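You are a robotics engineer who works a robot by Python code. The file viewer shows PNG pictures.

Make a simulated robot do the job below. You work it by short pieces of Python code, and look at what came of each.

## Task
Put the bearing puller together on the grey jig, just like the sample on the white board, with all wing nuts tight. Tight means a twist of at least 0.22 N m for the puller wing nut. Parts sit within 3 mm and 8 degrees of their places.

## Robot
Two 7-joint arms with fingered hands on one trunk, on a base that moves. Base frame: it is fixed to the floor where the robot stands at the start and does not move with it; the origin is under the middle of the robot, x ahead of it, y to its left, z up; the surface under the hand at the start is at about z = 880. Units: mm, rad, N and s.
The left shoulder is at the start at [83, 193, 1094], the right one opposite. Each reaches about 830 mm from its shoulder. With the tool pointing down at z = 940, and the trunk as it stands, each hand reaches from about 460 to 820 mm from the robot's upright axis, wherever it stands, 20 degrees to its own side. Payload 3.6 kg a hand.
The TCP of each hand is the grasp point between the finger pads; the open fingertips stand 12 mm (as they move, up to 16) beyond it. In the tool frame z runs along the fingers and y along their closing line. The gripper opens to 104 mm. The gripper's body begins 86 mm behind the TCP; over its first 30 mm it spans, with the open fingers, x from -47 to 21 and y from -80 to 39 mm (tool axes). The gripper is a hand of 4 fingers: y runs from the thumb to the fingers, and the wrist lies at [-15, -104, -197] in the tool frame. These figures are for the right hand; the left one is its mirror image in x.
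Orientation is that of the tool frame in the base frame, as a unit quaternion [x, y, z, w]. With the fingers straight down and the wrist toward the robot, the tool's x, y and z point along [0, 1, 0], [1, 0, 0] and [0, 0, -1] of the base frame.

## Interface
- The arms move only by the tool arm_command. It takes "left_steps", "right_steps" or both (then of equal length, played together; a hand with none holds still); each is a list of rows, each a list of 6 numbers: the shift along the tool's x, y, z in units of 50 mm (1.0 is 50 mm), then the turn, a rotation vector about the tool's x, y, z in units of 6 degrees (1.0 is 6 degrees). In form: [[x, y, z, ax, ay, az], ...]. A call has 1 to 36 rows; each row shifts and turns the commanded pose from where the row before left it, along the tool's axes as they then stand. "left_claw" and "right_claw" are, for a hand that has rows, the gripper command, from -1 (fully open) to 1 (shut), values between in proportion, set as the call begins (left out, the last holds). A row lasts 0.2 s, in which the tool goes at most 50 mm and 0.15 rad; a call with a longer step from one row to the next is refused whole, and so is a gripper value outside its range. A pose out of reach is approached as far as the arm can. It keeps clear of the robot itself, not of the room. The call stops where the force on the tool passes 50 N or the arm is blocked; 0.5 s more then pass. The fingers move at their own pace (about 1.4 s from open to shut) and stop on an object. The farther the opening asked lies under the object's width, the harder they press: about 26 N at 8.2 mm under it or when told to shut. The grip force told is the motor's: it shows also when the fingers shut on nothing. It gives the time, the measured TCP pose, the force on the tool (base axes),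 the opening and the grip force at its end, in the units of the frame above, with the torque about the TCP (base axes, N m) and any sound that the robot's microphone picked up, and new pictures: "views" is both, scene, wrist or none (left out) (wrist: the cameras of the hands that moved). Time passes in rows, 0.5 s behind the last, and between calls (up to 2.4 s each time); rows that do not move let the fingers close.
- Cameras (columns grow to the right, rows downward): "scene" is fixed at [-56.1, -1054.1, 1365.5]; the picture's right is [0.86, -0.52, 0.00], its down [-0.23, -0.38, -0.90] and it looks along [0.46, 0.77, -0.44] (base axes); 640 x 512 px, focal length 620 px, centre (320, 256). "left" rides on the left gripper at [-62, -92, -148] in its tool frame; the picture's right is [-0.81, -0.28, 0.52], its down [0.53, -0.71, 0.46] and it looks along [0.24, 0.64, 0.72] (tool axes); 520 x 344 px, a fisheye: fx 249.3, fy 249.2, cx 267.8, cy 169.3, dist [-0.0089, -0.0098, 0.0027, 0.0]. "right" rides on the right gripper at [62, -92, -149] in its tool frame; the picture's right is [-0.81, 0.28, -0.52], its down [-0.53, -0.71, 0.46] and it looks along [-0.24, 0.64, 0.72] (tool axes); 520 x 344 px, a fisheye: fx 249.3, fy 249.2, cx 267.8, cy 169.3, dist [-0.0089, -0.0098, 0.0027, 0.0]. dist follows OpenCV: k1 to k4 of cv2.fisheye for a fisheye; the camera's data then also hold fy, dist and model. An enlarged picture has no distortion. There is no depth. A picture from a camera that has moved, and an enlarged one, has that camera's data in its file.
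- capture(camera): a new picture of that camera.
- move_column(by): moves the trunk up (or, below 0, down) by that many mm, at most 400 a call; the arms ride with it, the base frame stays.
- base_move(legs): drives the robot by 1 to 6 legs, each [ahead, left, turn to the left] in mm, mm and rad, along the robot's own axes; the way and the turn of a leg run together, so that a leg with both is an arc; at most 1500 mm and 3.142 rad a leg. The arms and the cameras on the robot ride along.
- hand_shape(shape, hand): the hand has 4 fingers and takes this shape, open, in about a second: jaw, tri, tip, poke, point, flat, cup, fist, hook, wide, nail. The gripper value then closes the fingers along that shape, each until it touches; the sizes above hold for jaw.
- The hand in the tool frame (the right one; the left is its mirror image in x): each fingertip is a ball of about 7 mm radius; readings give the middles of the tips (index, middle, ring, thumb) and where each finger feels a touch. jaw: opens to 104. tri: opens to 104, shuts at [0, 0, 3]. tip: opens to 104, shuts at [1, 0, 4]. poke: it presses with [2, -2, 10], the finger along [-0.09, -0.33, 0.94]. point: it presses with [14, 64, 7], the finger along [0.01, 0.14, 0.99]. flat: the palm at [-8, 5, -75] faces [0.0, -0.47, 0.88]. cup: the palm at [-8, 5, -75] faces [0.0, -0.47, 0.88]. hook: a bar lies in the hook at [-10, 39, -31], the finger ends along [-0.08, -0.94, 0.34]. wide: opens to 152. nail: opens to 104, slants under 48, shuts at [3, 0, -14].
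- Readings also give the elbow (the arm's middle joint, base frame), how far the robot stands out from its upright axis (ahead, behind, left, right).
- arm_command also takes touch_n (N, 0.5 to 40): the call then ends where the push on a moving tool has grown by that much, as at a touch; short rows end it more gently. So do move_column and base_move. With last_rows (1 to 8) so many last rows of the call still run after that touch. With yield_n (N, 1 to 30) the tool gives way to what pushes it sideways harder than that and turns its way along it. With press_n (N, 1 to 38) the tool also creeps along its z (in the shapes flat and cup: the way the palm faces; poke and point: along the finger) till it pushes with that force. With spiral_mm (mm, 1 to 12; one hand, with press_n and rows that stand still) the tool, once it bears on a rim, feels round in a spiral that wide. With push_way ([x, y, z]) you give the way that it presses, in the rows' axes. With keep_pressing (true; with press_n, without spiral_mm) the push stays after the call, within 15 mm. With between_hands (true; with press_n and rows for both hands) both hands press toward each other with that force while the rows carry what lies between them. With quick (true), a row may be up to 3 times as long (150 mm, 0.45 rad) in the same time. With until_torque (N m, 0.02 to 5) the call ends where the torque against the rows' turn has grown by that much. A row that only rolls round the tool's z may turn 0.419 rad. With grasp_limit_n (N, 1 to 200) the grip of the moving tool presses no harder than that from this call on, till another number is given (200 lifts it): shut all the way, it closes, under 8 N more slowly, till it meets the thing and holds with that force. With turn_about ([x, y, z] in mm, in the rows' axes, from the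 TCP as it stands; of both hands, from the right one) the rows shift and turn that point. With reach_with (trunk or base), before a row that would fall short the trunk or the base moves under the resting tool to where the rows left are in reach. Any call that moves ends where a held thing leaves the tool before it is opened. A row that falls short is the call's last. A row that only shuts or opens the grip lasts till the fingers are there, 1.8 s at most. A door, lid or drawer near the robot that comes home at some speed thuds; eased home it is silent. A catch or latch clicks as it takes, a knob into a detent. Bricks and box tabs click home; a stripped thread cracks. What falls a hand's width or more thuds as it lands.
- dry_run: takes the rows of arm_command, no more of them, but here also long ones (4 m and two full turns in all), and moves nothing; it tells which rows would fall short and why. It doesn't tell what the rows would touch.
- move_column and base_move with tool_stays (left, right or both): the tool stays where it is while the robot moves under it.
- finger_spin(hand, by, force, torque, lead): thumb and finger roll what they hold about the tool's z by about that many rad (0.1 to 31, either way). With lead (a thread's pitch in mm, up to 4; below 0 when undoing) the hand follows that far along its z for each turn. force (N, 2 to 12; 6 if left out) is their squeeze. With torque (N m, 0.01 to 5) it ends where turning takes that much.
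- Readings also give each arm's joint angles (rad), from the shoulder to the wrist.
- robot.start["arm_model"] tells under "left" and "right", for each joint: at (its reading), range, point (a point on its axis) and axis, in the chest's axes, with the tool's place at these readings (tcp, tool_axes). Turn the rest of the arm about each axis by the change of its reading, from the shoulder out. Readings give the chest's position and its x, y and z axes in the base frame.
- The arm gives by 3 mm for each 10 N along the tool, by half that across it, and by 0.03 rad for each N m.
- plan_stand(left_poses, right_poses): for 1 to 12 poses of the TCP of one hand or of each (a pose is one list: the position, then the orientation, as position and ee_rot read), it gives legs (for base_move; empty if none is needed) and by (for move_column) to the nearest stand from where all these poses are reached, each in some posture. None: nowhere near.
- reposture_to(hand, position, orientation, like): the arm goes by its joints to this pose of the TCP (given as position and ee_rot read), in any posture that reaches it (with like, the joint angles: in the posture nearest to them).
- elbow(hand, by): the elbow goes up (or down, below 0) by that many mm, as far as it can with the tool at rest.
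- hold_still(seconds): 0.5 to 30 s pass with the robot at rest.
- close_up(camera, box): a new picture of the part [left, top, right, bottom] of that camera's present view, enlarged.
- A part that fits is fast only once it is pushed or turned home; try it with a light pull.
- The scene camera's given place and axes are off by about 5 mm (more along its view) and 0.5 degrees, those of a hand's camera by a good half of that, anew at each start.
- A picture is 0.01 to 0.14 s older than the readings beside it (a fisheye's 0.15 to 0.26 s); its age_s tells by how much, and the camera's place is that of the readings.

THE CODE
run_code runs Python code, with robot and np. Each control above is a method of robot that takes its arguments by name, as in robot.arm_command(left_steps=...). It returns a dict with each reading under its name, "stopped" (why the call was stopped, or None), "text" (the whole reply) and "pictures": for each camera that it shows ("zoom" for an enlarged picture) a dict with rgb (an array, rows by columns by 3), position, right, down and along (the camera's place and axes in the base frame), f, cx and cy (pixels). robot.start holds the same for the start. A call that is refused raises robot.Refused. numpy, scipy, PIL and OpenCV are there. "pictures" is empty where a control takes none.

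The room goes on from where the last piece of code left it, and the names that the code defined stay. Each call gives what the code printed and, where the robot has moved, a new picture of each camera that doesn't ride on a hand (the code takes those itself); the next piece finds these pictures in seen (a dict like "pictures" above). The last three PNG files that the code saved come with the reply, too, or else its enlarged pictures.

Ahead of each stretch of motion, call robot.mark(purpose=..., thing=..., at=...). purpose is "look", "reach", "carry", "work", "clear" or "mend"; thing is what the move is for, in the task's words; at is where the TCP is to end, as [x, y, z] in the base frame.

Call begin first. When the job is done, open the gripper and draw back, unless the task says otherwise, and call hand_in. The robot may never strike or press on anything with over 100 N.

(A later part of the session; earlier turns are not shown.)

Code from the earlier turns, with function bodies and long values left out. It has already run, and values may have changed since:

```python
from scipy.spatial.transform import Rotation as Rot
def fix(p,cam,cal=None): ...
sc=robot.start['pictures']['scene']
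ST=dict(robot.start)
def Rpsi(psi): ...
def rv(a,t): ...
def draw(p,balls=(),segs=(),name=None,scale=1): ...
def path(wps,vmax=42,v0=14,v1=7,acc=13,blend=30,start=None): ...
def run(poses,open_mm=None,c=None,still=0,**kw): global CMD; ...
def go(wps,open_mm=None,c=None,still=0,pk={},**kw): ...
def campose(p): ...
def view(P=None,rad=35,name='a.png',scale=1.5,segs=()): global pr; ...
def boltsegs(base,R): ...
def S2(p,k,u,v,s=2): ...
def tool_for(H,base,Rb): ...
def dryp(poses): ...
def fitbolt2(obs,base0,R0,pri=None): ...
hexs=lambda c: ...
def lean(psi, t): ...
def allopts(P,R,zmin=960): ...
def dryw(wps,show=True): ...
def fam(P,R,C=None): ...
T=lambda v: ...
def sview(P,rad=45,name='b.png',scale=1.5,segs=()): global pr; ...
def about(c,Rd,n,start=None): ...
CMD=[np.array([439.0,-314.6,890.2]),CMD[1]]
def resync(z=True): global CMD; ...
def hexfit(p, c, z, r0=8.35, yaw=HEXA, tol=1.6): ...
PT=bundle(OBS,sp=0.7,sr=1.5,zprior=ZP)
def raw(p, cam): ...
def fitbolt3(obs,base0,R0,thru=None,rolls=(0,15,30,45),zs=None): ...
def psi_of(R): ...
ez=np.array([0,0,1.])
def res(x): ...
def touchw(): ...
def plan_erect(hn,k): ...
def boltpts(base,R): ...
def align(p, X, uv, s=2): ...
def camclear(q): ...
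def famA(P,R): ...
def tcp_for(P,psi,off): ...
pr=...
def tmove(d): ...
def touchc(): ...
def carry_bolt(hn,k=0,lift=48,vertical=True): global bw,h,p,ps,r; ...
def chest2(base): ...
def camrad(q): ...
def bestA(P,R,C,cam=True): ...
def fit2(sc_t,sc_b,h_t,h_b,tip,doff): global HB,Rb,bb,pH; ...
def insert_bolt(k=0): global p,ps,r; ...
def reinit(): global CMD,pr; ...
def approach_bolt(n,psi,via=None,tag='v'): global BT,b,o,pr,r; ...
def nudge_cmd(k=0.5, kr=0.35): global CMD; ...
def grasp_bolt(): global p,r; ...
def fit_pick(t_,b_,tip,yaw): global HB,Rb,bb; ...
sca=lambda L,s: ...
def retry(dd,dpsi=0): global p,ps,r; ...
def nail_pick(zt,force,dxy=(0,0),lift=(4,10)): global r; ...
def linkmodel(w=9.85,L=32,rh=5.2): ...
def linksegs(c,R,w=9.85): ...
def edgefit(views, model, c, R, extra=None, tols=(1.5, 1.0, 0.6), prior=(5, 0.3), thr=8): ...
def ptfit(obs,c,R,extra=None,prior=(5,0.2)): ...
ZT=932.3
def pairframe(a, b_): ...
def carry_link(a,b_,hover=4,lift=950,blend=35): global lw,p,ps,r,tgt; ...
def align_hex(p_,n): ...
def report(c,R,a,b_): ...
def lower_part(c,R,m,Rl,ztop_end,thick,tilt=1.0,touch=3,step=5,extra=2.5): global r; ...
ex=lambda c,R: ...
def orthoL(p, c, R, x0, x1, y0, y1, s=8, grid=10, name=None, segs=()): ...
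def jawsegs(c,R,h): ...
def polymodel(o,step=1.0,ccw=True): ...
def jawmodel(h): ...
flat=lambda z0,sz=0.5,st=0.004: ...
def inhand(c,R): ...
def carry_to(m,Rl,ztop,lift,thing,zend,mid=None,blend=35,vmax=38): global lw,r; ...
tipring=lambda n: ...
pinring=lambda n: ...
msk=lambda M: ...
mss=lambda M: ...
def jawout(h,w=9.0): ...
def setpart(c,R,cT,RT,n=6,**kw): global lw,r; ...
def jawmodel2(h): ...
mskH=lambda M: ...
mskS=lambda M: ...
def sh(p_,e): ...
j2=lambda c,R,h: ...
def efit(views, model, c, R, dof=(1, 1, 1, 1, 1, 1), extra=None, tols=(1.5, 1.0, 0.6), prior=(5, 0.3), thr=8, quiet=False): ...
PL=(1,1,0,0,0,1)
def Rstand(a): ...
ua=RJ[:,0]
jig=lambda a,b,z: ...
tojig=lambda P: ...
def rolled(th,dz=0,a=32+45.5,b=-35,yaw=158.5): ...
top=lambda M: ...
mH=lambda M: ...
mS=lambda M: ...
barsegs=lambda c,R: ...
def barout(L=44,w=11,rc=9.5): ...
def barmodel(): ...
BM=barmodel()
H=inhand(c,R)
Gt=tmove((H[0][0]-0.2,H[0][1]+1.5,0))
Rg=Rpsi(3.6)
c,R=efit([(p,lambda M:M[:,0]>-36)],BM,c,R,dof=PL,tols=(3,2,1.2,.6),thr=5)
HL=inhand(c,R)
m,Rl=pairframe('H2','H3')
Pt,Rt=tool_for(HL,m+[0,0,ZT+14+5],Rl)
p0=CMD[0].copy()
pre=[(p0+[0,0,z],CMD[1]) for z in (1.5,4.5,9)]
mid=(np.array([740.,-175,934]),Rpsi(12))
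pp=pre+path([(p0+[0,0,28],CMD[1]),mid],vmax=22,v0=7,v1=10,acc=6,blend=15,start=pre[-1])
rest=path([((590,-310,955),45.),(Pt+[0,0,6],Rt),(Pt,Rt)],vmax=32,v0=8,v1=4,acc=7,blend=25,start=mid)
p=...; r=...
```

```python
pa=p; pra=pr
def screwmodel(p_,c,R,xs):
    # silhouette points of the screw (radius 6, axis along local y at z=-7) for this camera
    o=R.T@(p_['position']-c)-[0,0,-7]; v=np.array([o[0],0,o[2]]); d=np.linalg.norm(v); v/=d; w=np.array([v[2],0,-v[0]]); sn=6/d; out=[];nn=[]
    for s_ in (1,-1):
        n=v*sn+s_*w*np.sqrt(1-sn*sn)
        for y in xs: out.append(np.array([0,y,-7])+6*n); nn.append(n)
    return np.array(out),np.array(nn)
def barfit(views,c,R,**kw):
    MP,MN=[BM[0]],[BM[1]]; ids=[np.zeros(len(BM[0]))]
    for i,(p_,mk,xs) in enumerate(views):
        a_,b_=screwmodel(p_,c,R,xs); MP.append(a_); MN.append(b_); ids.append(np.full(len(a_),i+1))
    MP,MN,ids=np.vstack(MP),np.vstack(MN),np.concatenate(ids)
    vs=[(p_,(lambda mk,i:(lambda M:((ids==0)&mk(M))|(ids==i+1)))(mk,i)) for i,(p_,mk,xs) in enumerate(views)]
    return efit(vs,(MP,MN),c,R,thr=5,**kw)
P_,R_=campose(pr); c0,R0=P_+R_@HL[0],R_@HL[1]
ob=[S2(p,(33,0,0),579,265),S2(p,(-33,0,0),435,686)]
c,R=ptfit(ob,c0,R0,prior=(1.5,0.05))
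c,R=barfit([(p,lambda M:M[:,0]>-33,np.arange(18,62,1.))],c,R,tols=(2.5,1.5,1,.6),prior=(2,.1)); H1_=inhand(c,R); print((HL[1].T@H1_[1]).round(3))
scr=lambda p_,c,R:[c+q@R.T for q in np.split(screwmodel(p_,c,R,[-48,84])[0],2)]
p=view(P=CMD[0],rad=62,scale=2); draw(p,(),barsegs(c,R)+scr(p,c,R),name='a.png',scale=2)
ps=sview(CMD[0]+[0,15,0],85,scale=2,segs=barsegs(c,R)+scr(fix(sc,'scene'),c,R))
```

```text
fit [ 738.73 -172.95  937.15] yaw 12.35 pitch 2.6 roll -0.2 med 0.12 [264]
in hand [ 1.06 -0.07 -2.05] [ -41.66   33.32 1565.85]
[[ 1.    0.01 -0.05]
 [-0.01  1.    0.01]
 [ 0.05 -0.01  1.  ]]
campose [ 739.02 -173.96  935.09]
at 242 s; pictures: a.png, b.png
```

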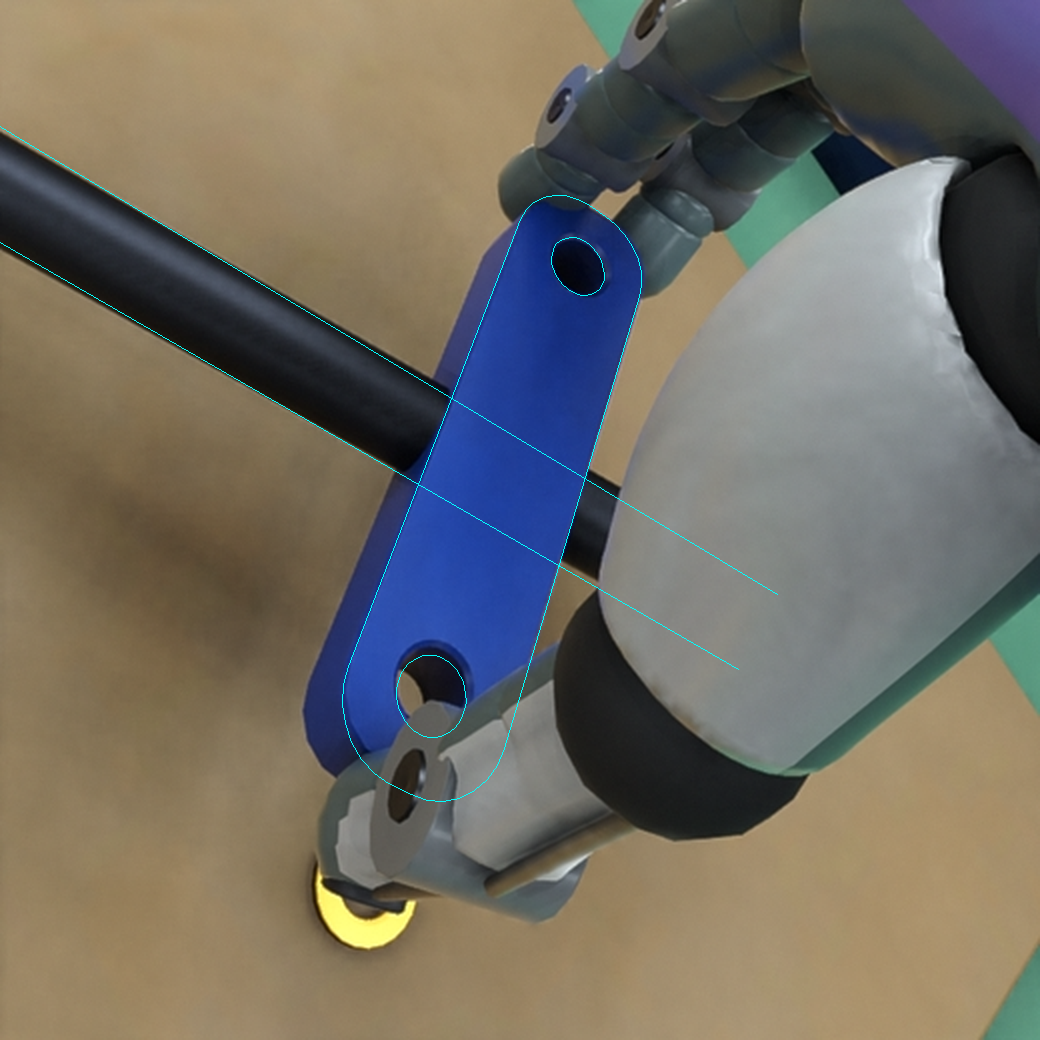

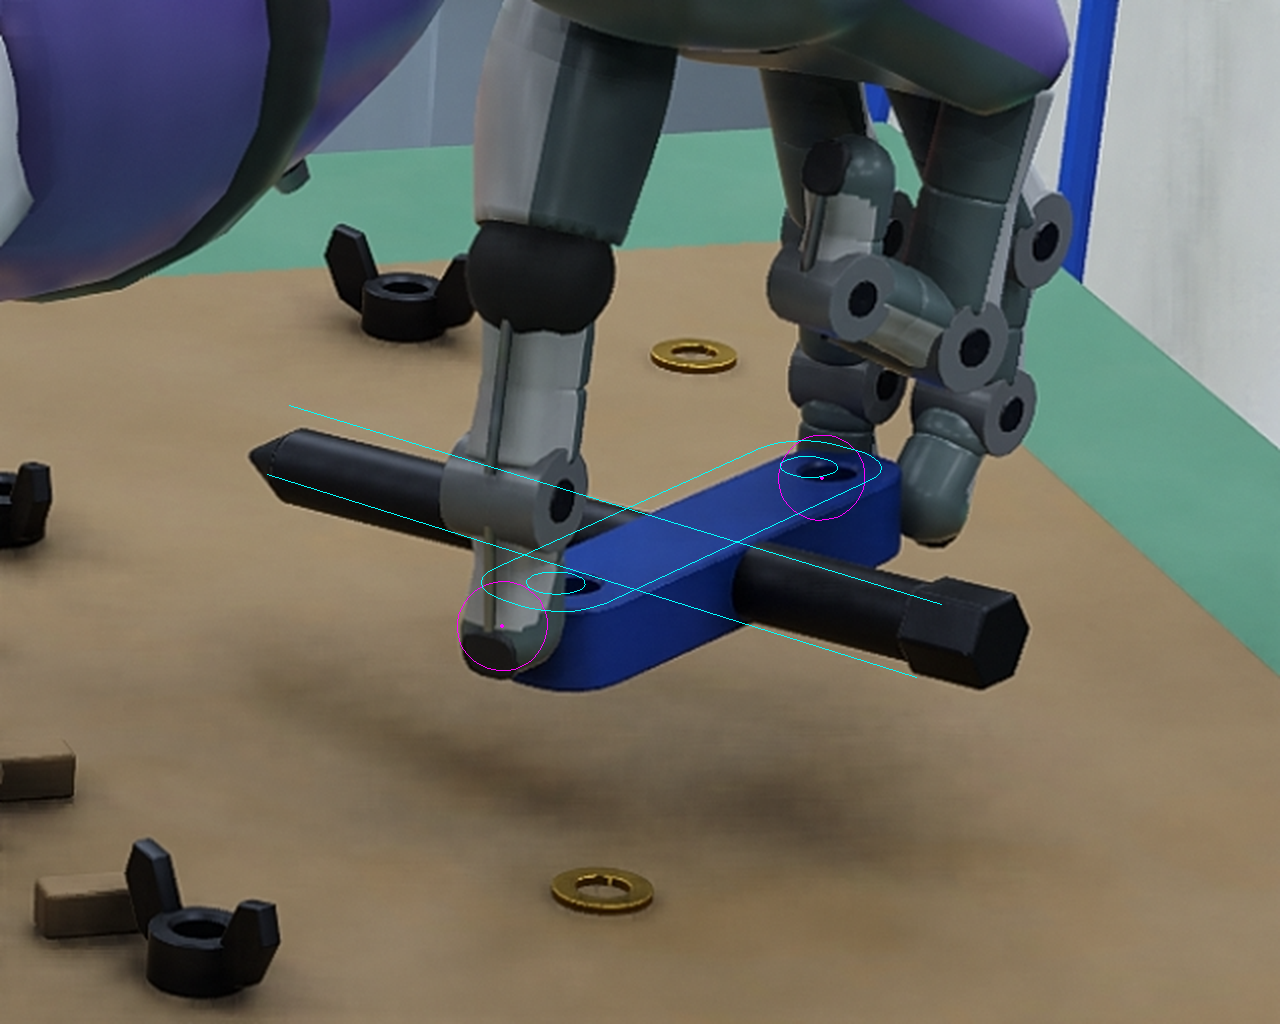

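```python
mid2=(np.array([600.,-315,932]),Rpsi(42))
r=go([mid2],still=1,pk=dict(vmax=36,v0=8,v1=12,acc=8))
p=view(P=CMD[0],rad=62,scale=2); P_,R_=campose(pr); draw(p,(),barsegs(P_+R_@H1_[0],R_@H1_[1])+scr(p,P_+R_@H1_[0],R_@H1_[1]),name='a.png',scale=2)
```

```text
t 244.5 pos [ 601.3 -313.9  933.4] psi 41.84 err [1.3 1.1 1.4] [ 4.5  0.2 -2.8] F [-0.2, -0.7, -3.2] T [-0.07, -0.04, -0.01] open 81.3 grip 18.1 stop None
  tips [[9.3, 48.5, 4.2], [-8.3, 46.9, 3.7], [-24.0, -4.3, -65.2], [0.4, -46.6, 3.1]] q [1.56, 1.536, -0.85, 1.447, 2.007, -1.251, -0.84]
   right_touch : [[6.5, 45.7, 4.2], [-7.9, 43.4, 4.7], None, [-0.3, -42.3, 3.4]]
   right joints allow a turn about the tool's z of : [2.269, -1.047]
at 245 s; pictures: scene, a.png
```

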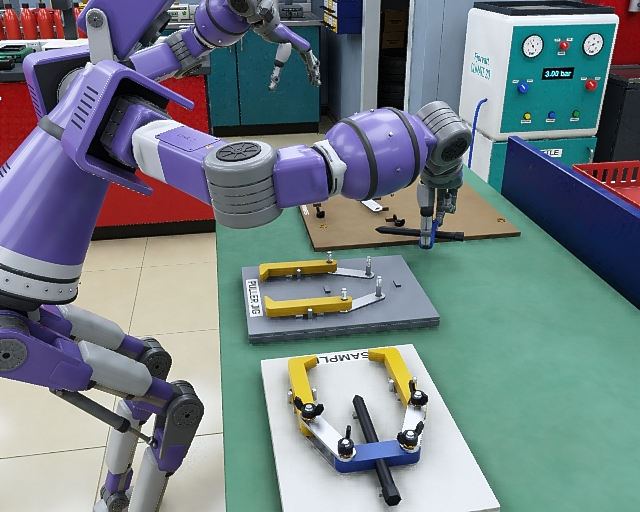

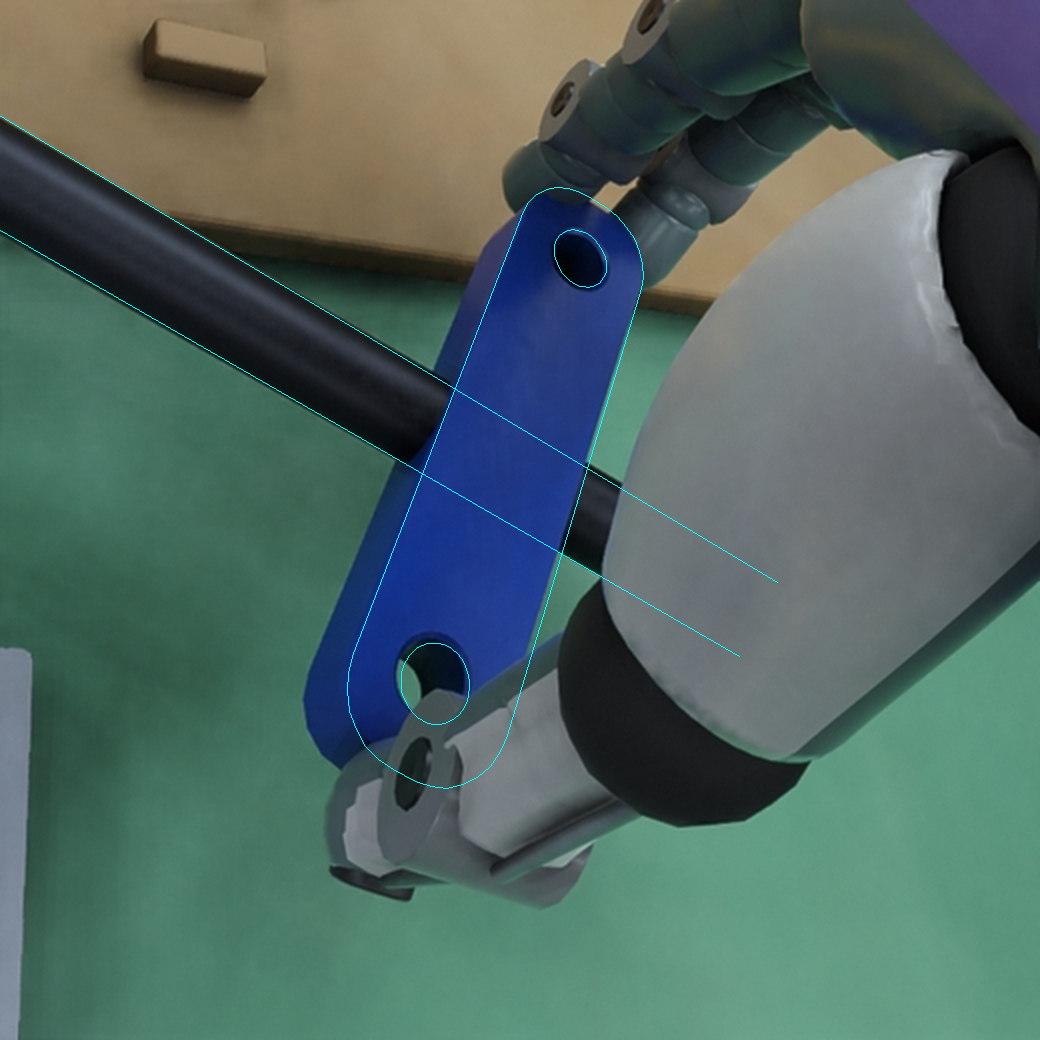

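```python
HL=(np.array([1.3,0.3,-2.3]),rv(ez,np.radians(-0.6))@HL[1].copy()) if False else (np.array([1.3,0.3,-2.3]),rv([0,0,1],np.radians(1.0))@HL[1])
print(Rot.from_matrix(HL[1]@np.diag([1,-1,-1])).as_rotvec()*1e3)
Pt,Rt=tool_for(HL,m+[0,0,ZT+14+5],Rl)
pp=path([((565,-335,957),50.),(Pt+[0,0,7],Rt),(Pt,Rt)],vmax=30,v0=8,v1=4,acc=7,blend=22)
if dryp(pp+[(Pt-[0,0,36],Rt)]):
    r=run(pp,still=2); lw=(m+[0,0,ZT+14+5],Rl); print('camrad',camrad(ST['right_joint angles']))
    ts=[tipring(n) for n in ('H1','H2','H3','H4')]
    ps=sview(m+[-15,5,935],80,scale=2,segs=barsegs(*lw)+ts+scr(fix(sc,'scene'),*lw))
    p=view(P=m+[0,0,940]+12*ua,rad=66,scale=2,segs=barsegs(*lw)+ts)
```

```text
[   2.06    0.01 1572.14]
dry: 11 every row is in reach
t 246.6 pos [ 468.7 -365.7  958.8] psi 65.04 err [27.23 10.73  9.8 ] [ -1.8  -4.2 -63.4] F [0.4, 1.0, 0.0] T [0.0, 0.03, -0.02] open 27.9 grip 0.0 stop stopped in row 9 (right hand): the held thing left the tool; the commanded pose is now the measured one
  tips [[9.2, 27.2, 4.1], [-9.0, 22.0, 3.6], [-24.4, -7.5, -56.1], [0.6, -18.5, 3.8]] q [1.597, 1.824, -0.99, 1.422, 2.339, -1.548, -1.449]
   right joints allow a turn about the tool's z of : [1.571, -0.524]
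   stopped in row 9 (right hand) : the held thing left the tool; the commanded pose is now the measured one
camrad 48.60229440763181
campose [ 467.99 -366.19  958.17]
at 247 s; pictures: scene, b.png, a.png
```

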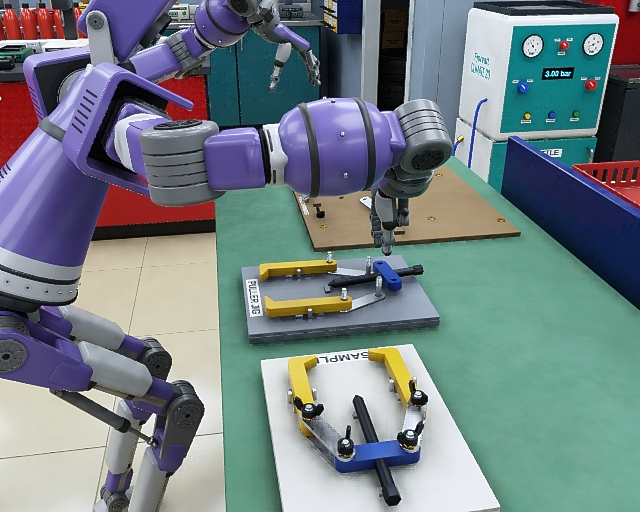

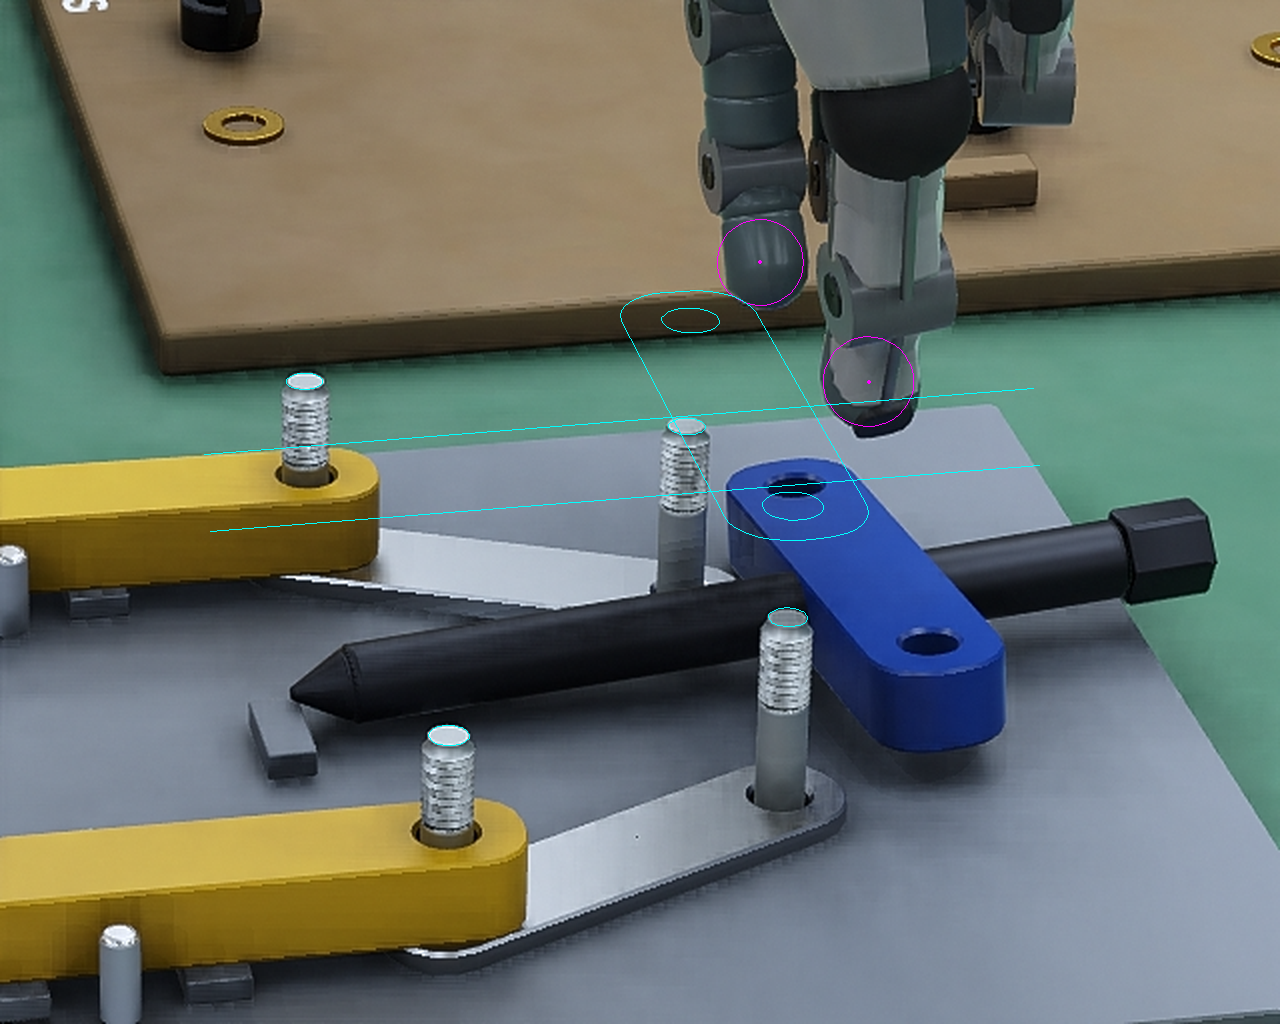

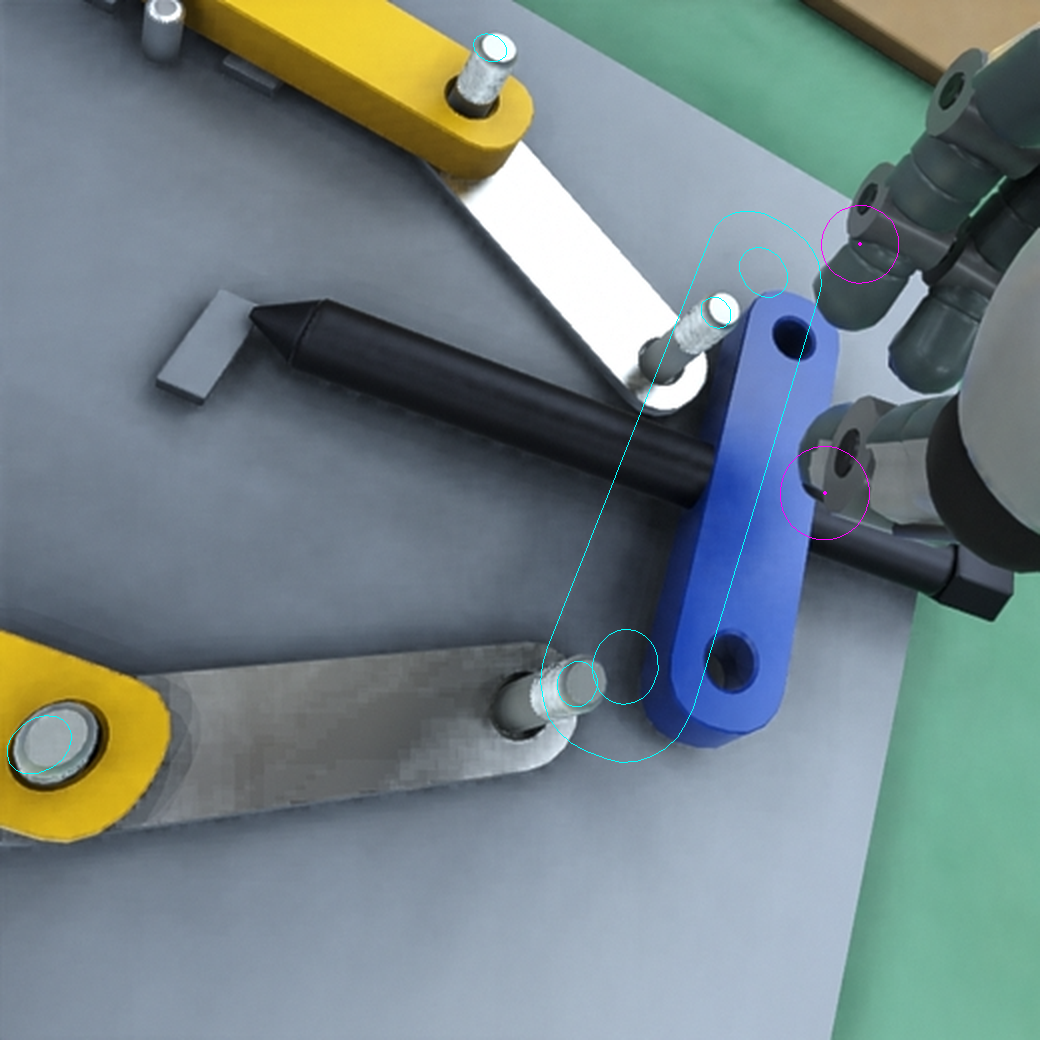

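```python
reinit()
ps=sview(m+[5,5,920],95,scale=2,segs=ts); p=view(P=m+[10,0,915],rad=75,scale=2,segs=ts)
print(r['text'][-600:])
```

```text
reinit [ 468.7 -365.7  958.8] [ 467.86 -366.22  958.06] 65.0679109478161 [-0.01  0.   -1.  ]
campose [ 467.86 -366.22  958.06]
], [-9.0, 22.0, 3.6], [-24.4, -7.5, -56.1], [0.6, -18.5, 3.8]]
right_joint angles: [1.597, 1.824, -0.99, 1.422, 2.339, -1.548, -1.449]
right_elbow: [171.7, -349.9, 1134.7]
right joints allow a turn about the tool's z of: [1.571, -0.524]
trunk travel left (down, up): [-322.0, 214.0]
robot x, y, heading: [111.1, 147.7, 0.037]
stands out: [611.0, 279.0, 395.0, 693.0]
chest position: [177.2, 152.5, 1102.3]
chest axes: [[0.8365, 0.03, -0.5472], [-0.0359, 0.9994, -0.0001], [0.5468, 0.0197, 0.837]]
stopped in row 9 (right hand): the held thing left the tool; the commanded pose is now the measured one
at 247 s; pictures: b.png, a.png
```

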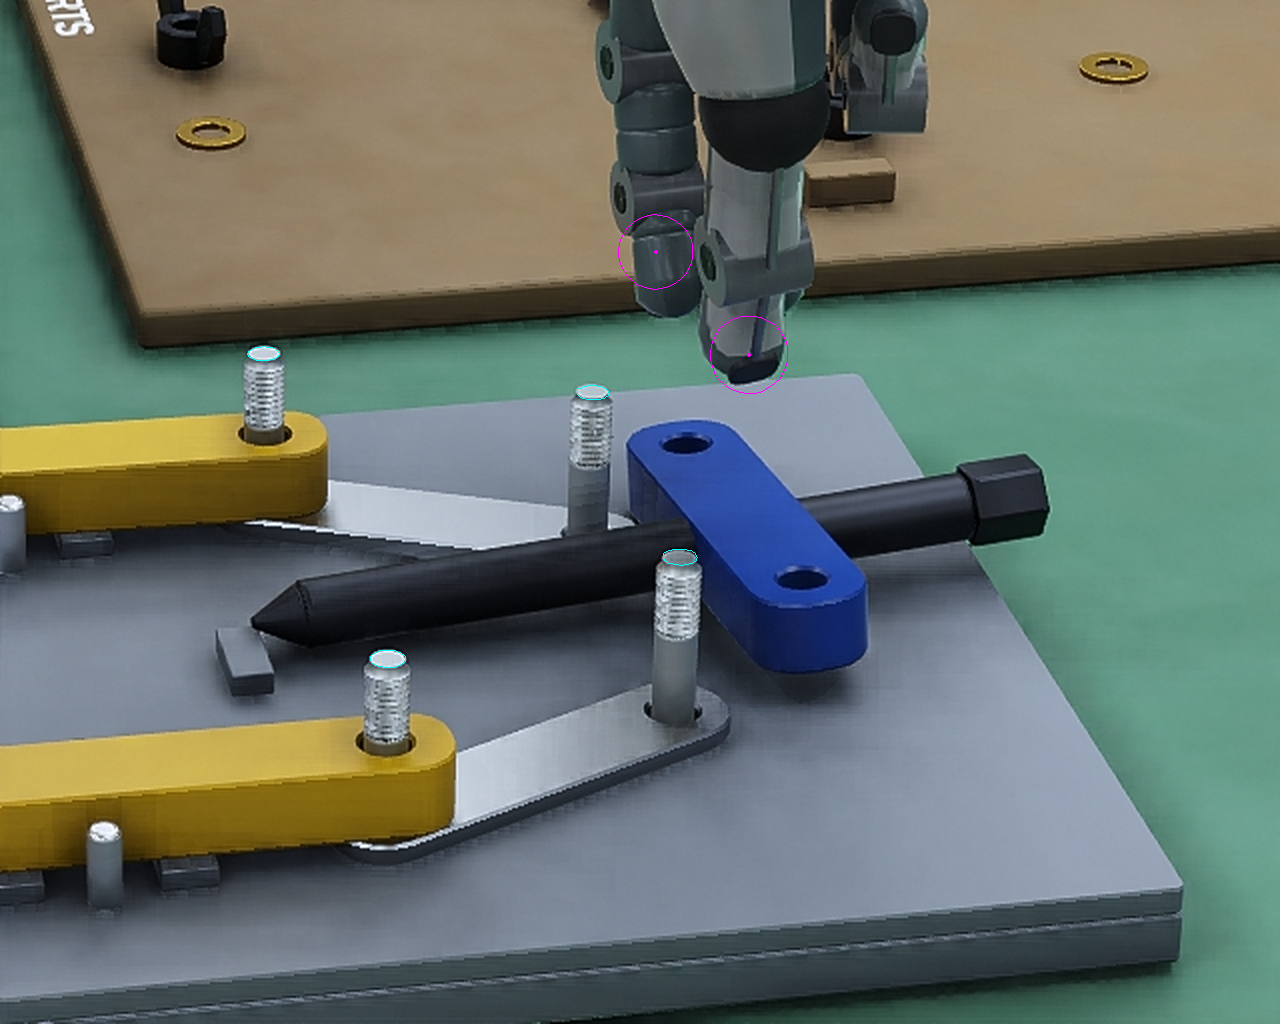

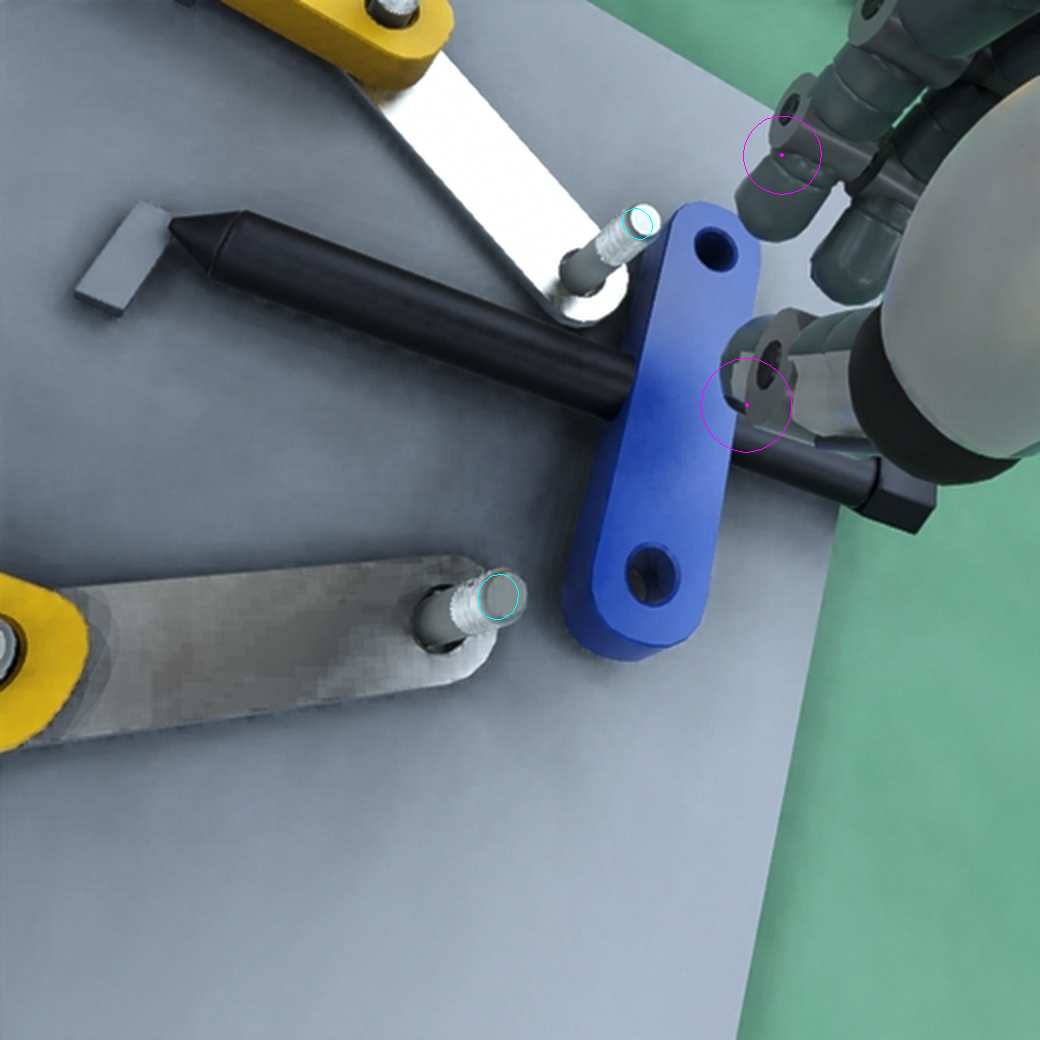

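```python
q1,e1=align(p,PT['H2']*[1,1,0]+[0,0,ZT],(641,219)); q2,e2=align(p,PT['H3']*[1,1,0]+[0,0,ZT],(500,596)); print(e1,e2); pH=sh(p,(e1+e2)/2)
ob=[S2(ps,(33,0,0),687,442),S2(ps,(-33,0,0),802,577),S2(ps,(0,96,-7),251,624),S2(pH,(33,0,0),716,248),S2(pH,(-33,0,0),652,574),S2(pH,(0,96,-7),168,225)]
c,R=ptfit(ob,np.array([466,-372,916.]),rv(ez,np.radians(75)),prior=(30,0.5)); print(c,np.degrees(np.arcsin(R[2,:2])),np.degrees(np.arctan2(R[1,0],R[0,0])))
c,R=barfit([(pH,lambda M:M[:,0]>-99,np.arange(22,82,1.)),(ps,lambda M:M[:,0]>-99,np.r_[np.arange(35,82,1.),np.arange(-46,-18,1.)])],c,R,tols=(1.5,1,.6),prior=(2,.1))
print(tojig(c),[tojig(c+s_*44*R[:,0]) for s_ in (1,-1)],tojig(PT['H2']),tojig(PT['H3']))
draw(pH,(),barsegs(c,R)+scr(pH,c,R),name='a.png',scale=2)
cX,RX=c,R
```

```text
[-0.44 -0.79 -0.58] [-0.22 -0.12 -0.09]
[ 469.54 -371.16  915.13] [-4.36 -3.03] 72.6860360217588
fit [ 469.56 -370.94  914.52] yaw 72.98 pitch -4.2 roll -2.3 med 0.19 [300, 315]
[-83.5 -44.9 914.5] [array([-80.1,  -1.1, 911.3]), array([-86.9, -88.6, 917.8])] [-58.  -27.  897.6] [-58.1 -92.9 897.6]
at 247 s; pictures: a.png
```

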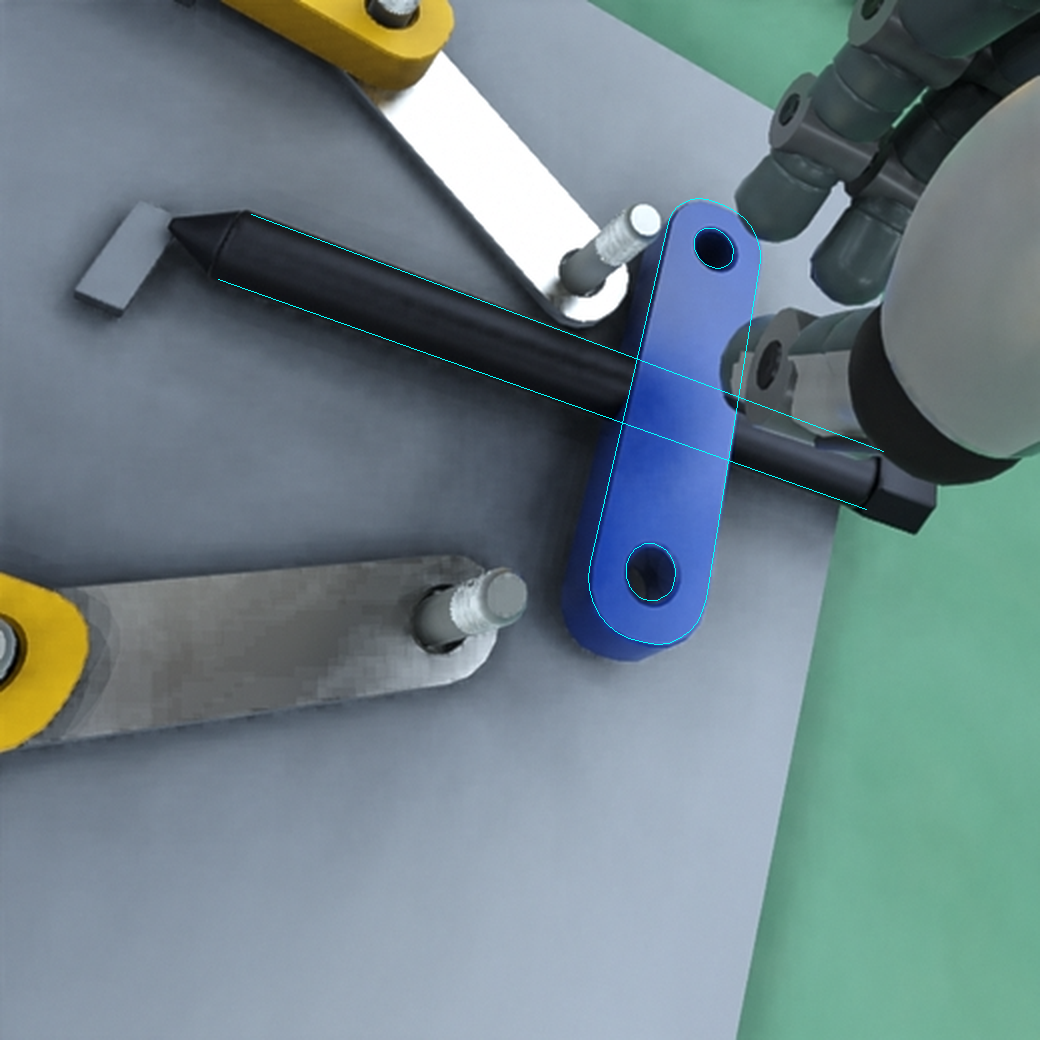

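```python
Rrel=rv([1,0,0],0)
Rb_flat=RX@rv([0,1,0],np.radians(-3.5))   # the bar's axes with 3.5 deg of its pitch taken out
if abs(Rb_flat[2,0])>abs(RX[2,0]): Rb_flat=RX@rv([0,1,0],np.radians(3.5))
Rg=np.array([Rb_flat[:,1],Rb_flat[:,0],-Rb_flat[:,2]]).T; print(psi_of(Rg),Rg[2])
Gt=tcp_for(cX-9*RX[:,2],Rg,(0.2,0.5,3.2)); print(Gt)
robot.mark(purpose='mend',thing='crossbar',at=Gt.tolist())
r=go([(Gt-32*Rg[:,2],Rg)],c=-1,still=4,pk=dict(vmax=8,v0=6,v1=6))
if r['right_opening']<94: r=run([],still=1,c=-1)
r=run([(Gt-z*Rg[:,2],Rg) for z in (26,19,12,7,4,2,0.5,-0.5)],touch_n=1.5)
if r['stopped']: resync()
ps=sview(cX,75,scale=2,segs=barsegs(cX,RX)); p=view(P=CMD[0],rad=66,scale=2,segs=barsegs(cX,RX))
```

```text
73.11707989019153 [-0.04 -0.01 -1.  ]
[ 469.65 -372.14  908.76]
t 249.6 pos [ 468.9 -372.5  941. ] psi 72.72 err [ 0.35 -1.12  0.26] [-1.2  1.4 -7. ] F [-0.5, 0.3, 0.5] T [-0.03, 0.0, 0.02] open 101.4 grip 0.1 stop None
  tips [[9.3, 59.0, 2.8], [-10.1, 58.5, 3.9], [-24.4, -7.5, -56.1], [0.4, -58.8, 2.1]] q [1.59, 1.791, -1.014, 1.389, 2.316, -1.581, -1.6]
   left_mean force : [-0.12, 0.03, 0.04]
   right_mean force : [0.08, -0.16, 0.18]
   right joints allow a turn about the tool's z of : [1.571, -0.524]
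t 252.0 pos [ 470.9 -373.1  910.5] psi 72.61 err [ 1.23 -0.95  2.24] [-1.2  1.4 -8.9] F [0.4, 0.6, 1.2] T [0.06, 0.0, 0.0] open 101.4 grip 0.2 stop stopped in row 8 (right hand): the force on the tool changed by as much as was asked; the commanded pose now lies on the row's line, as far along as the tool got
  tips [[9.3, 59.0, 2.8], [-10.1, 58.5, 3.9], [-24.4, -7.5, -56.1], [0.4, -58.8, 2.1]] q [1.566, 1.787, -1.093, 1.393, 2.34, -1.503, -1.663]
   right_touch : [None, [-4.4, 62.6, 11.8], None, None]
   right joints allow a turn about the tool's z of : [1.745, -0.698]
   stopped in row 8 (right hand) : the force on the tool changed by as much as was asked; the commanded pose now lies on the row's line, as far along as the tool got
campose [ 469.55 -373.25  910.1 ]
at 252 s; pictures: scene, b.png, a.png
```

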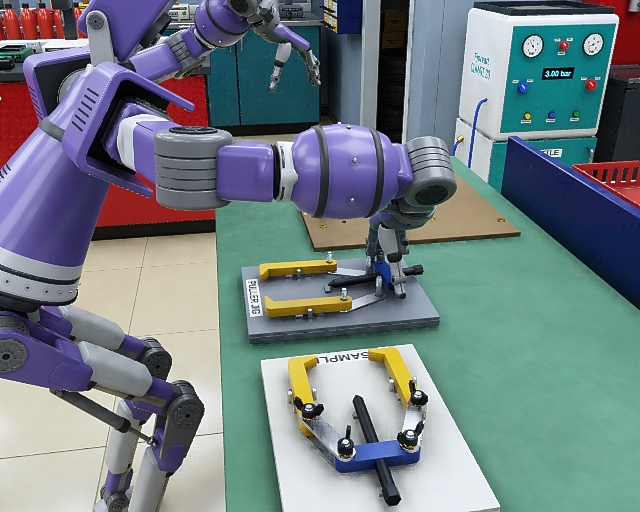

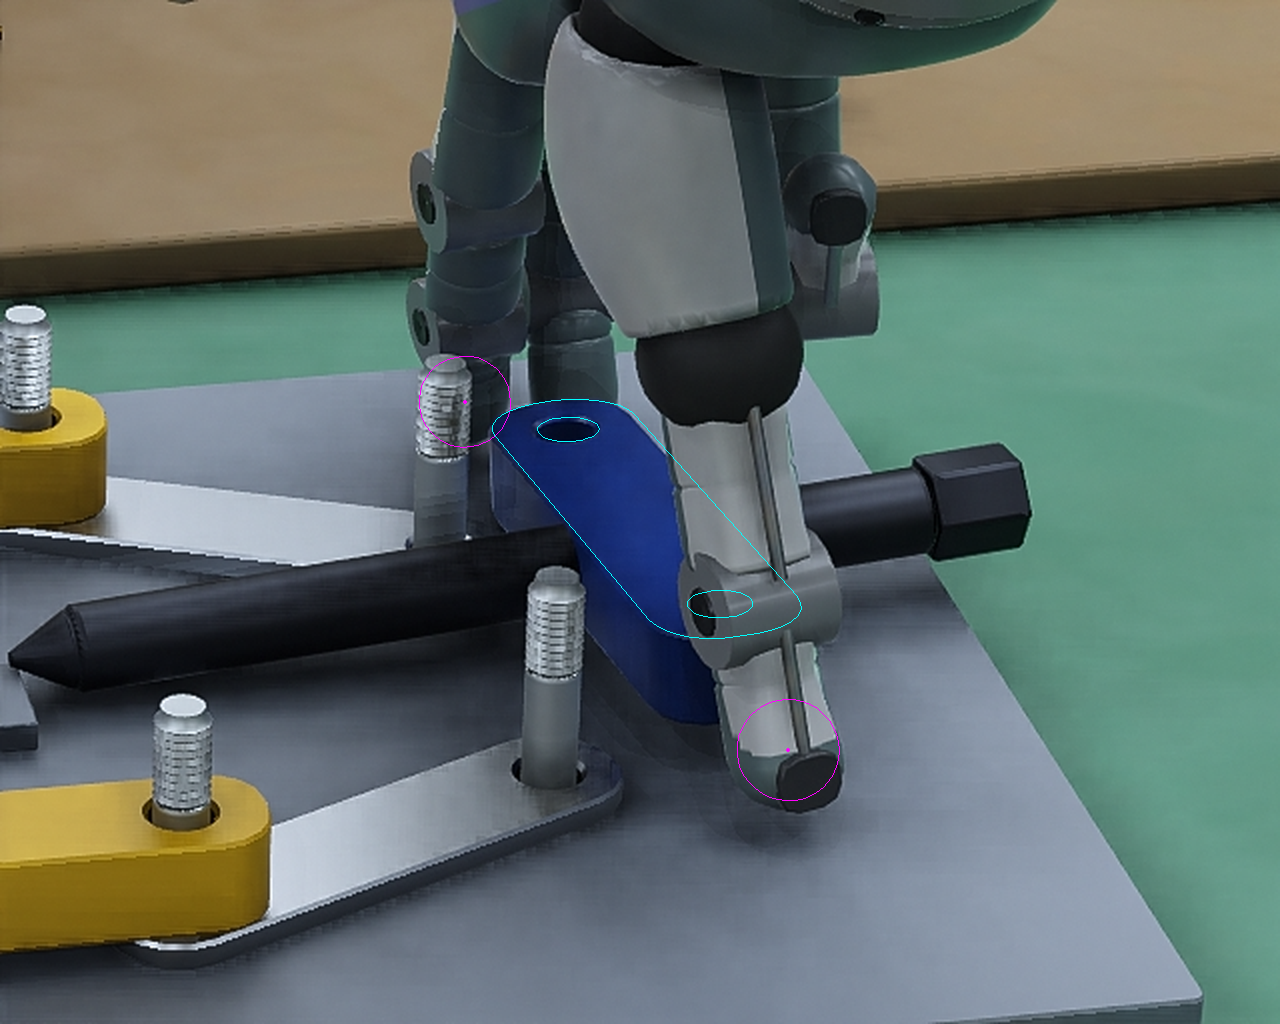

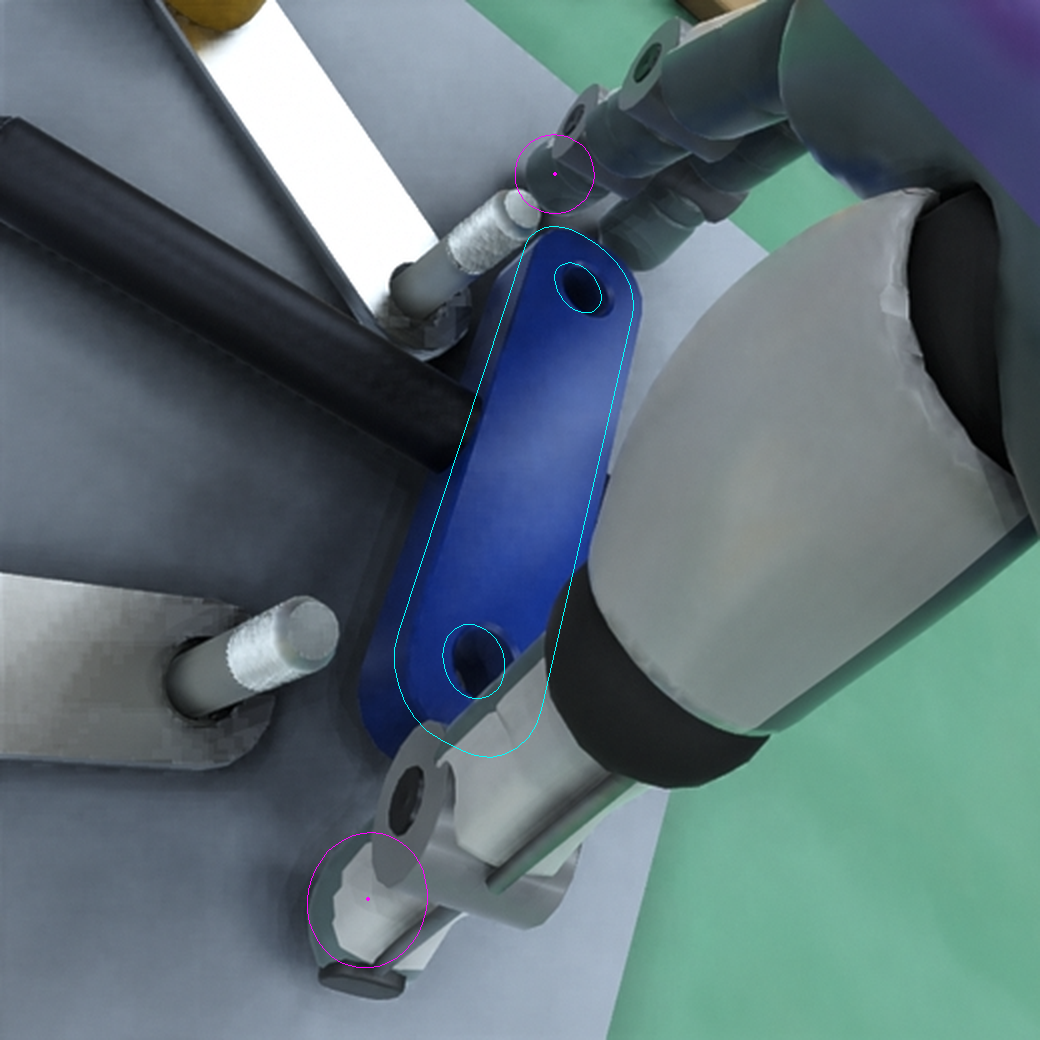

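```python
r=run([],c=1,still=1,grasp_limit_n=18)
if r['right_finger_force']<14: r=run([],c=1,still=2)
ps=sview(cX,75,scale=2); p=view(P=CMD[0],rad=66,scale=2)
c,R=barfit([(p,lambda M:M[:,0]>-33,np.arange(18,62,1.)),(ps,lambda M:M[:,0]>5,np.r_[np.arange(40,82,1.),np.arange(-46,-25,1.)])],cX,RX,tols=(2.5,1.5,1,.6),prior=(2,.05)); HL=inhand(c,R)
draw(p,(),barsegs(c,R)+scr(p,c,R),name='a.png',scale=2); draw(ps,(),barsegs(c,R)+scr(ps,c,R),name='b.png',scale=2)
```

```text
t 253.5 pos [ 470.9 -373.2  910.3] psi 72.61 err [ 1.23 -1.05 -0.2 ] [-1.2  1.4 -8.9] F [0.8, 1.5, -0.6] T [0.03, -0.01, -0.03] open 79.5 grip 17.7 stop None
  tips [[9.8, 46.2, 4.6], [-9.8, 47.5, 3.0], [-25.0, -6.9, -61.0], [-0.1, -47.7, 3.2]] q [1.566, 1.787, -1.093, 1.395, 2.339, -1.503, -1.662]
   left_mean force : [0.2, -0.06, -0.1]
   right_mean force : [0.02, 0.13, -0.05]
   right_touch : [[6.8, 43.5, 3.5], [-6.8, 43.4, 2.6], None, [0.1, -42.9, 3.2]]
   right joints allow a turn about the tool's z of : [1.745, -0.698]
campose [ 469.59 -373.36  909.97]
fit [ 471.14 -371.31  914.83] yaw 73.28 pitch -4.3 roll -1.8 med 0.12 [247, 97]
in hand [-1.06  2.34 -4.86] [  51.22  -41.43 1560.6 ]
at 254 s; pictures: scene, a.png, b.png
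```

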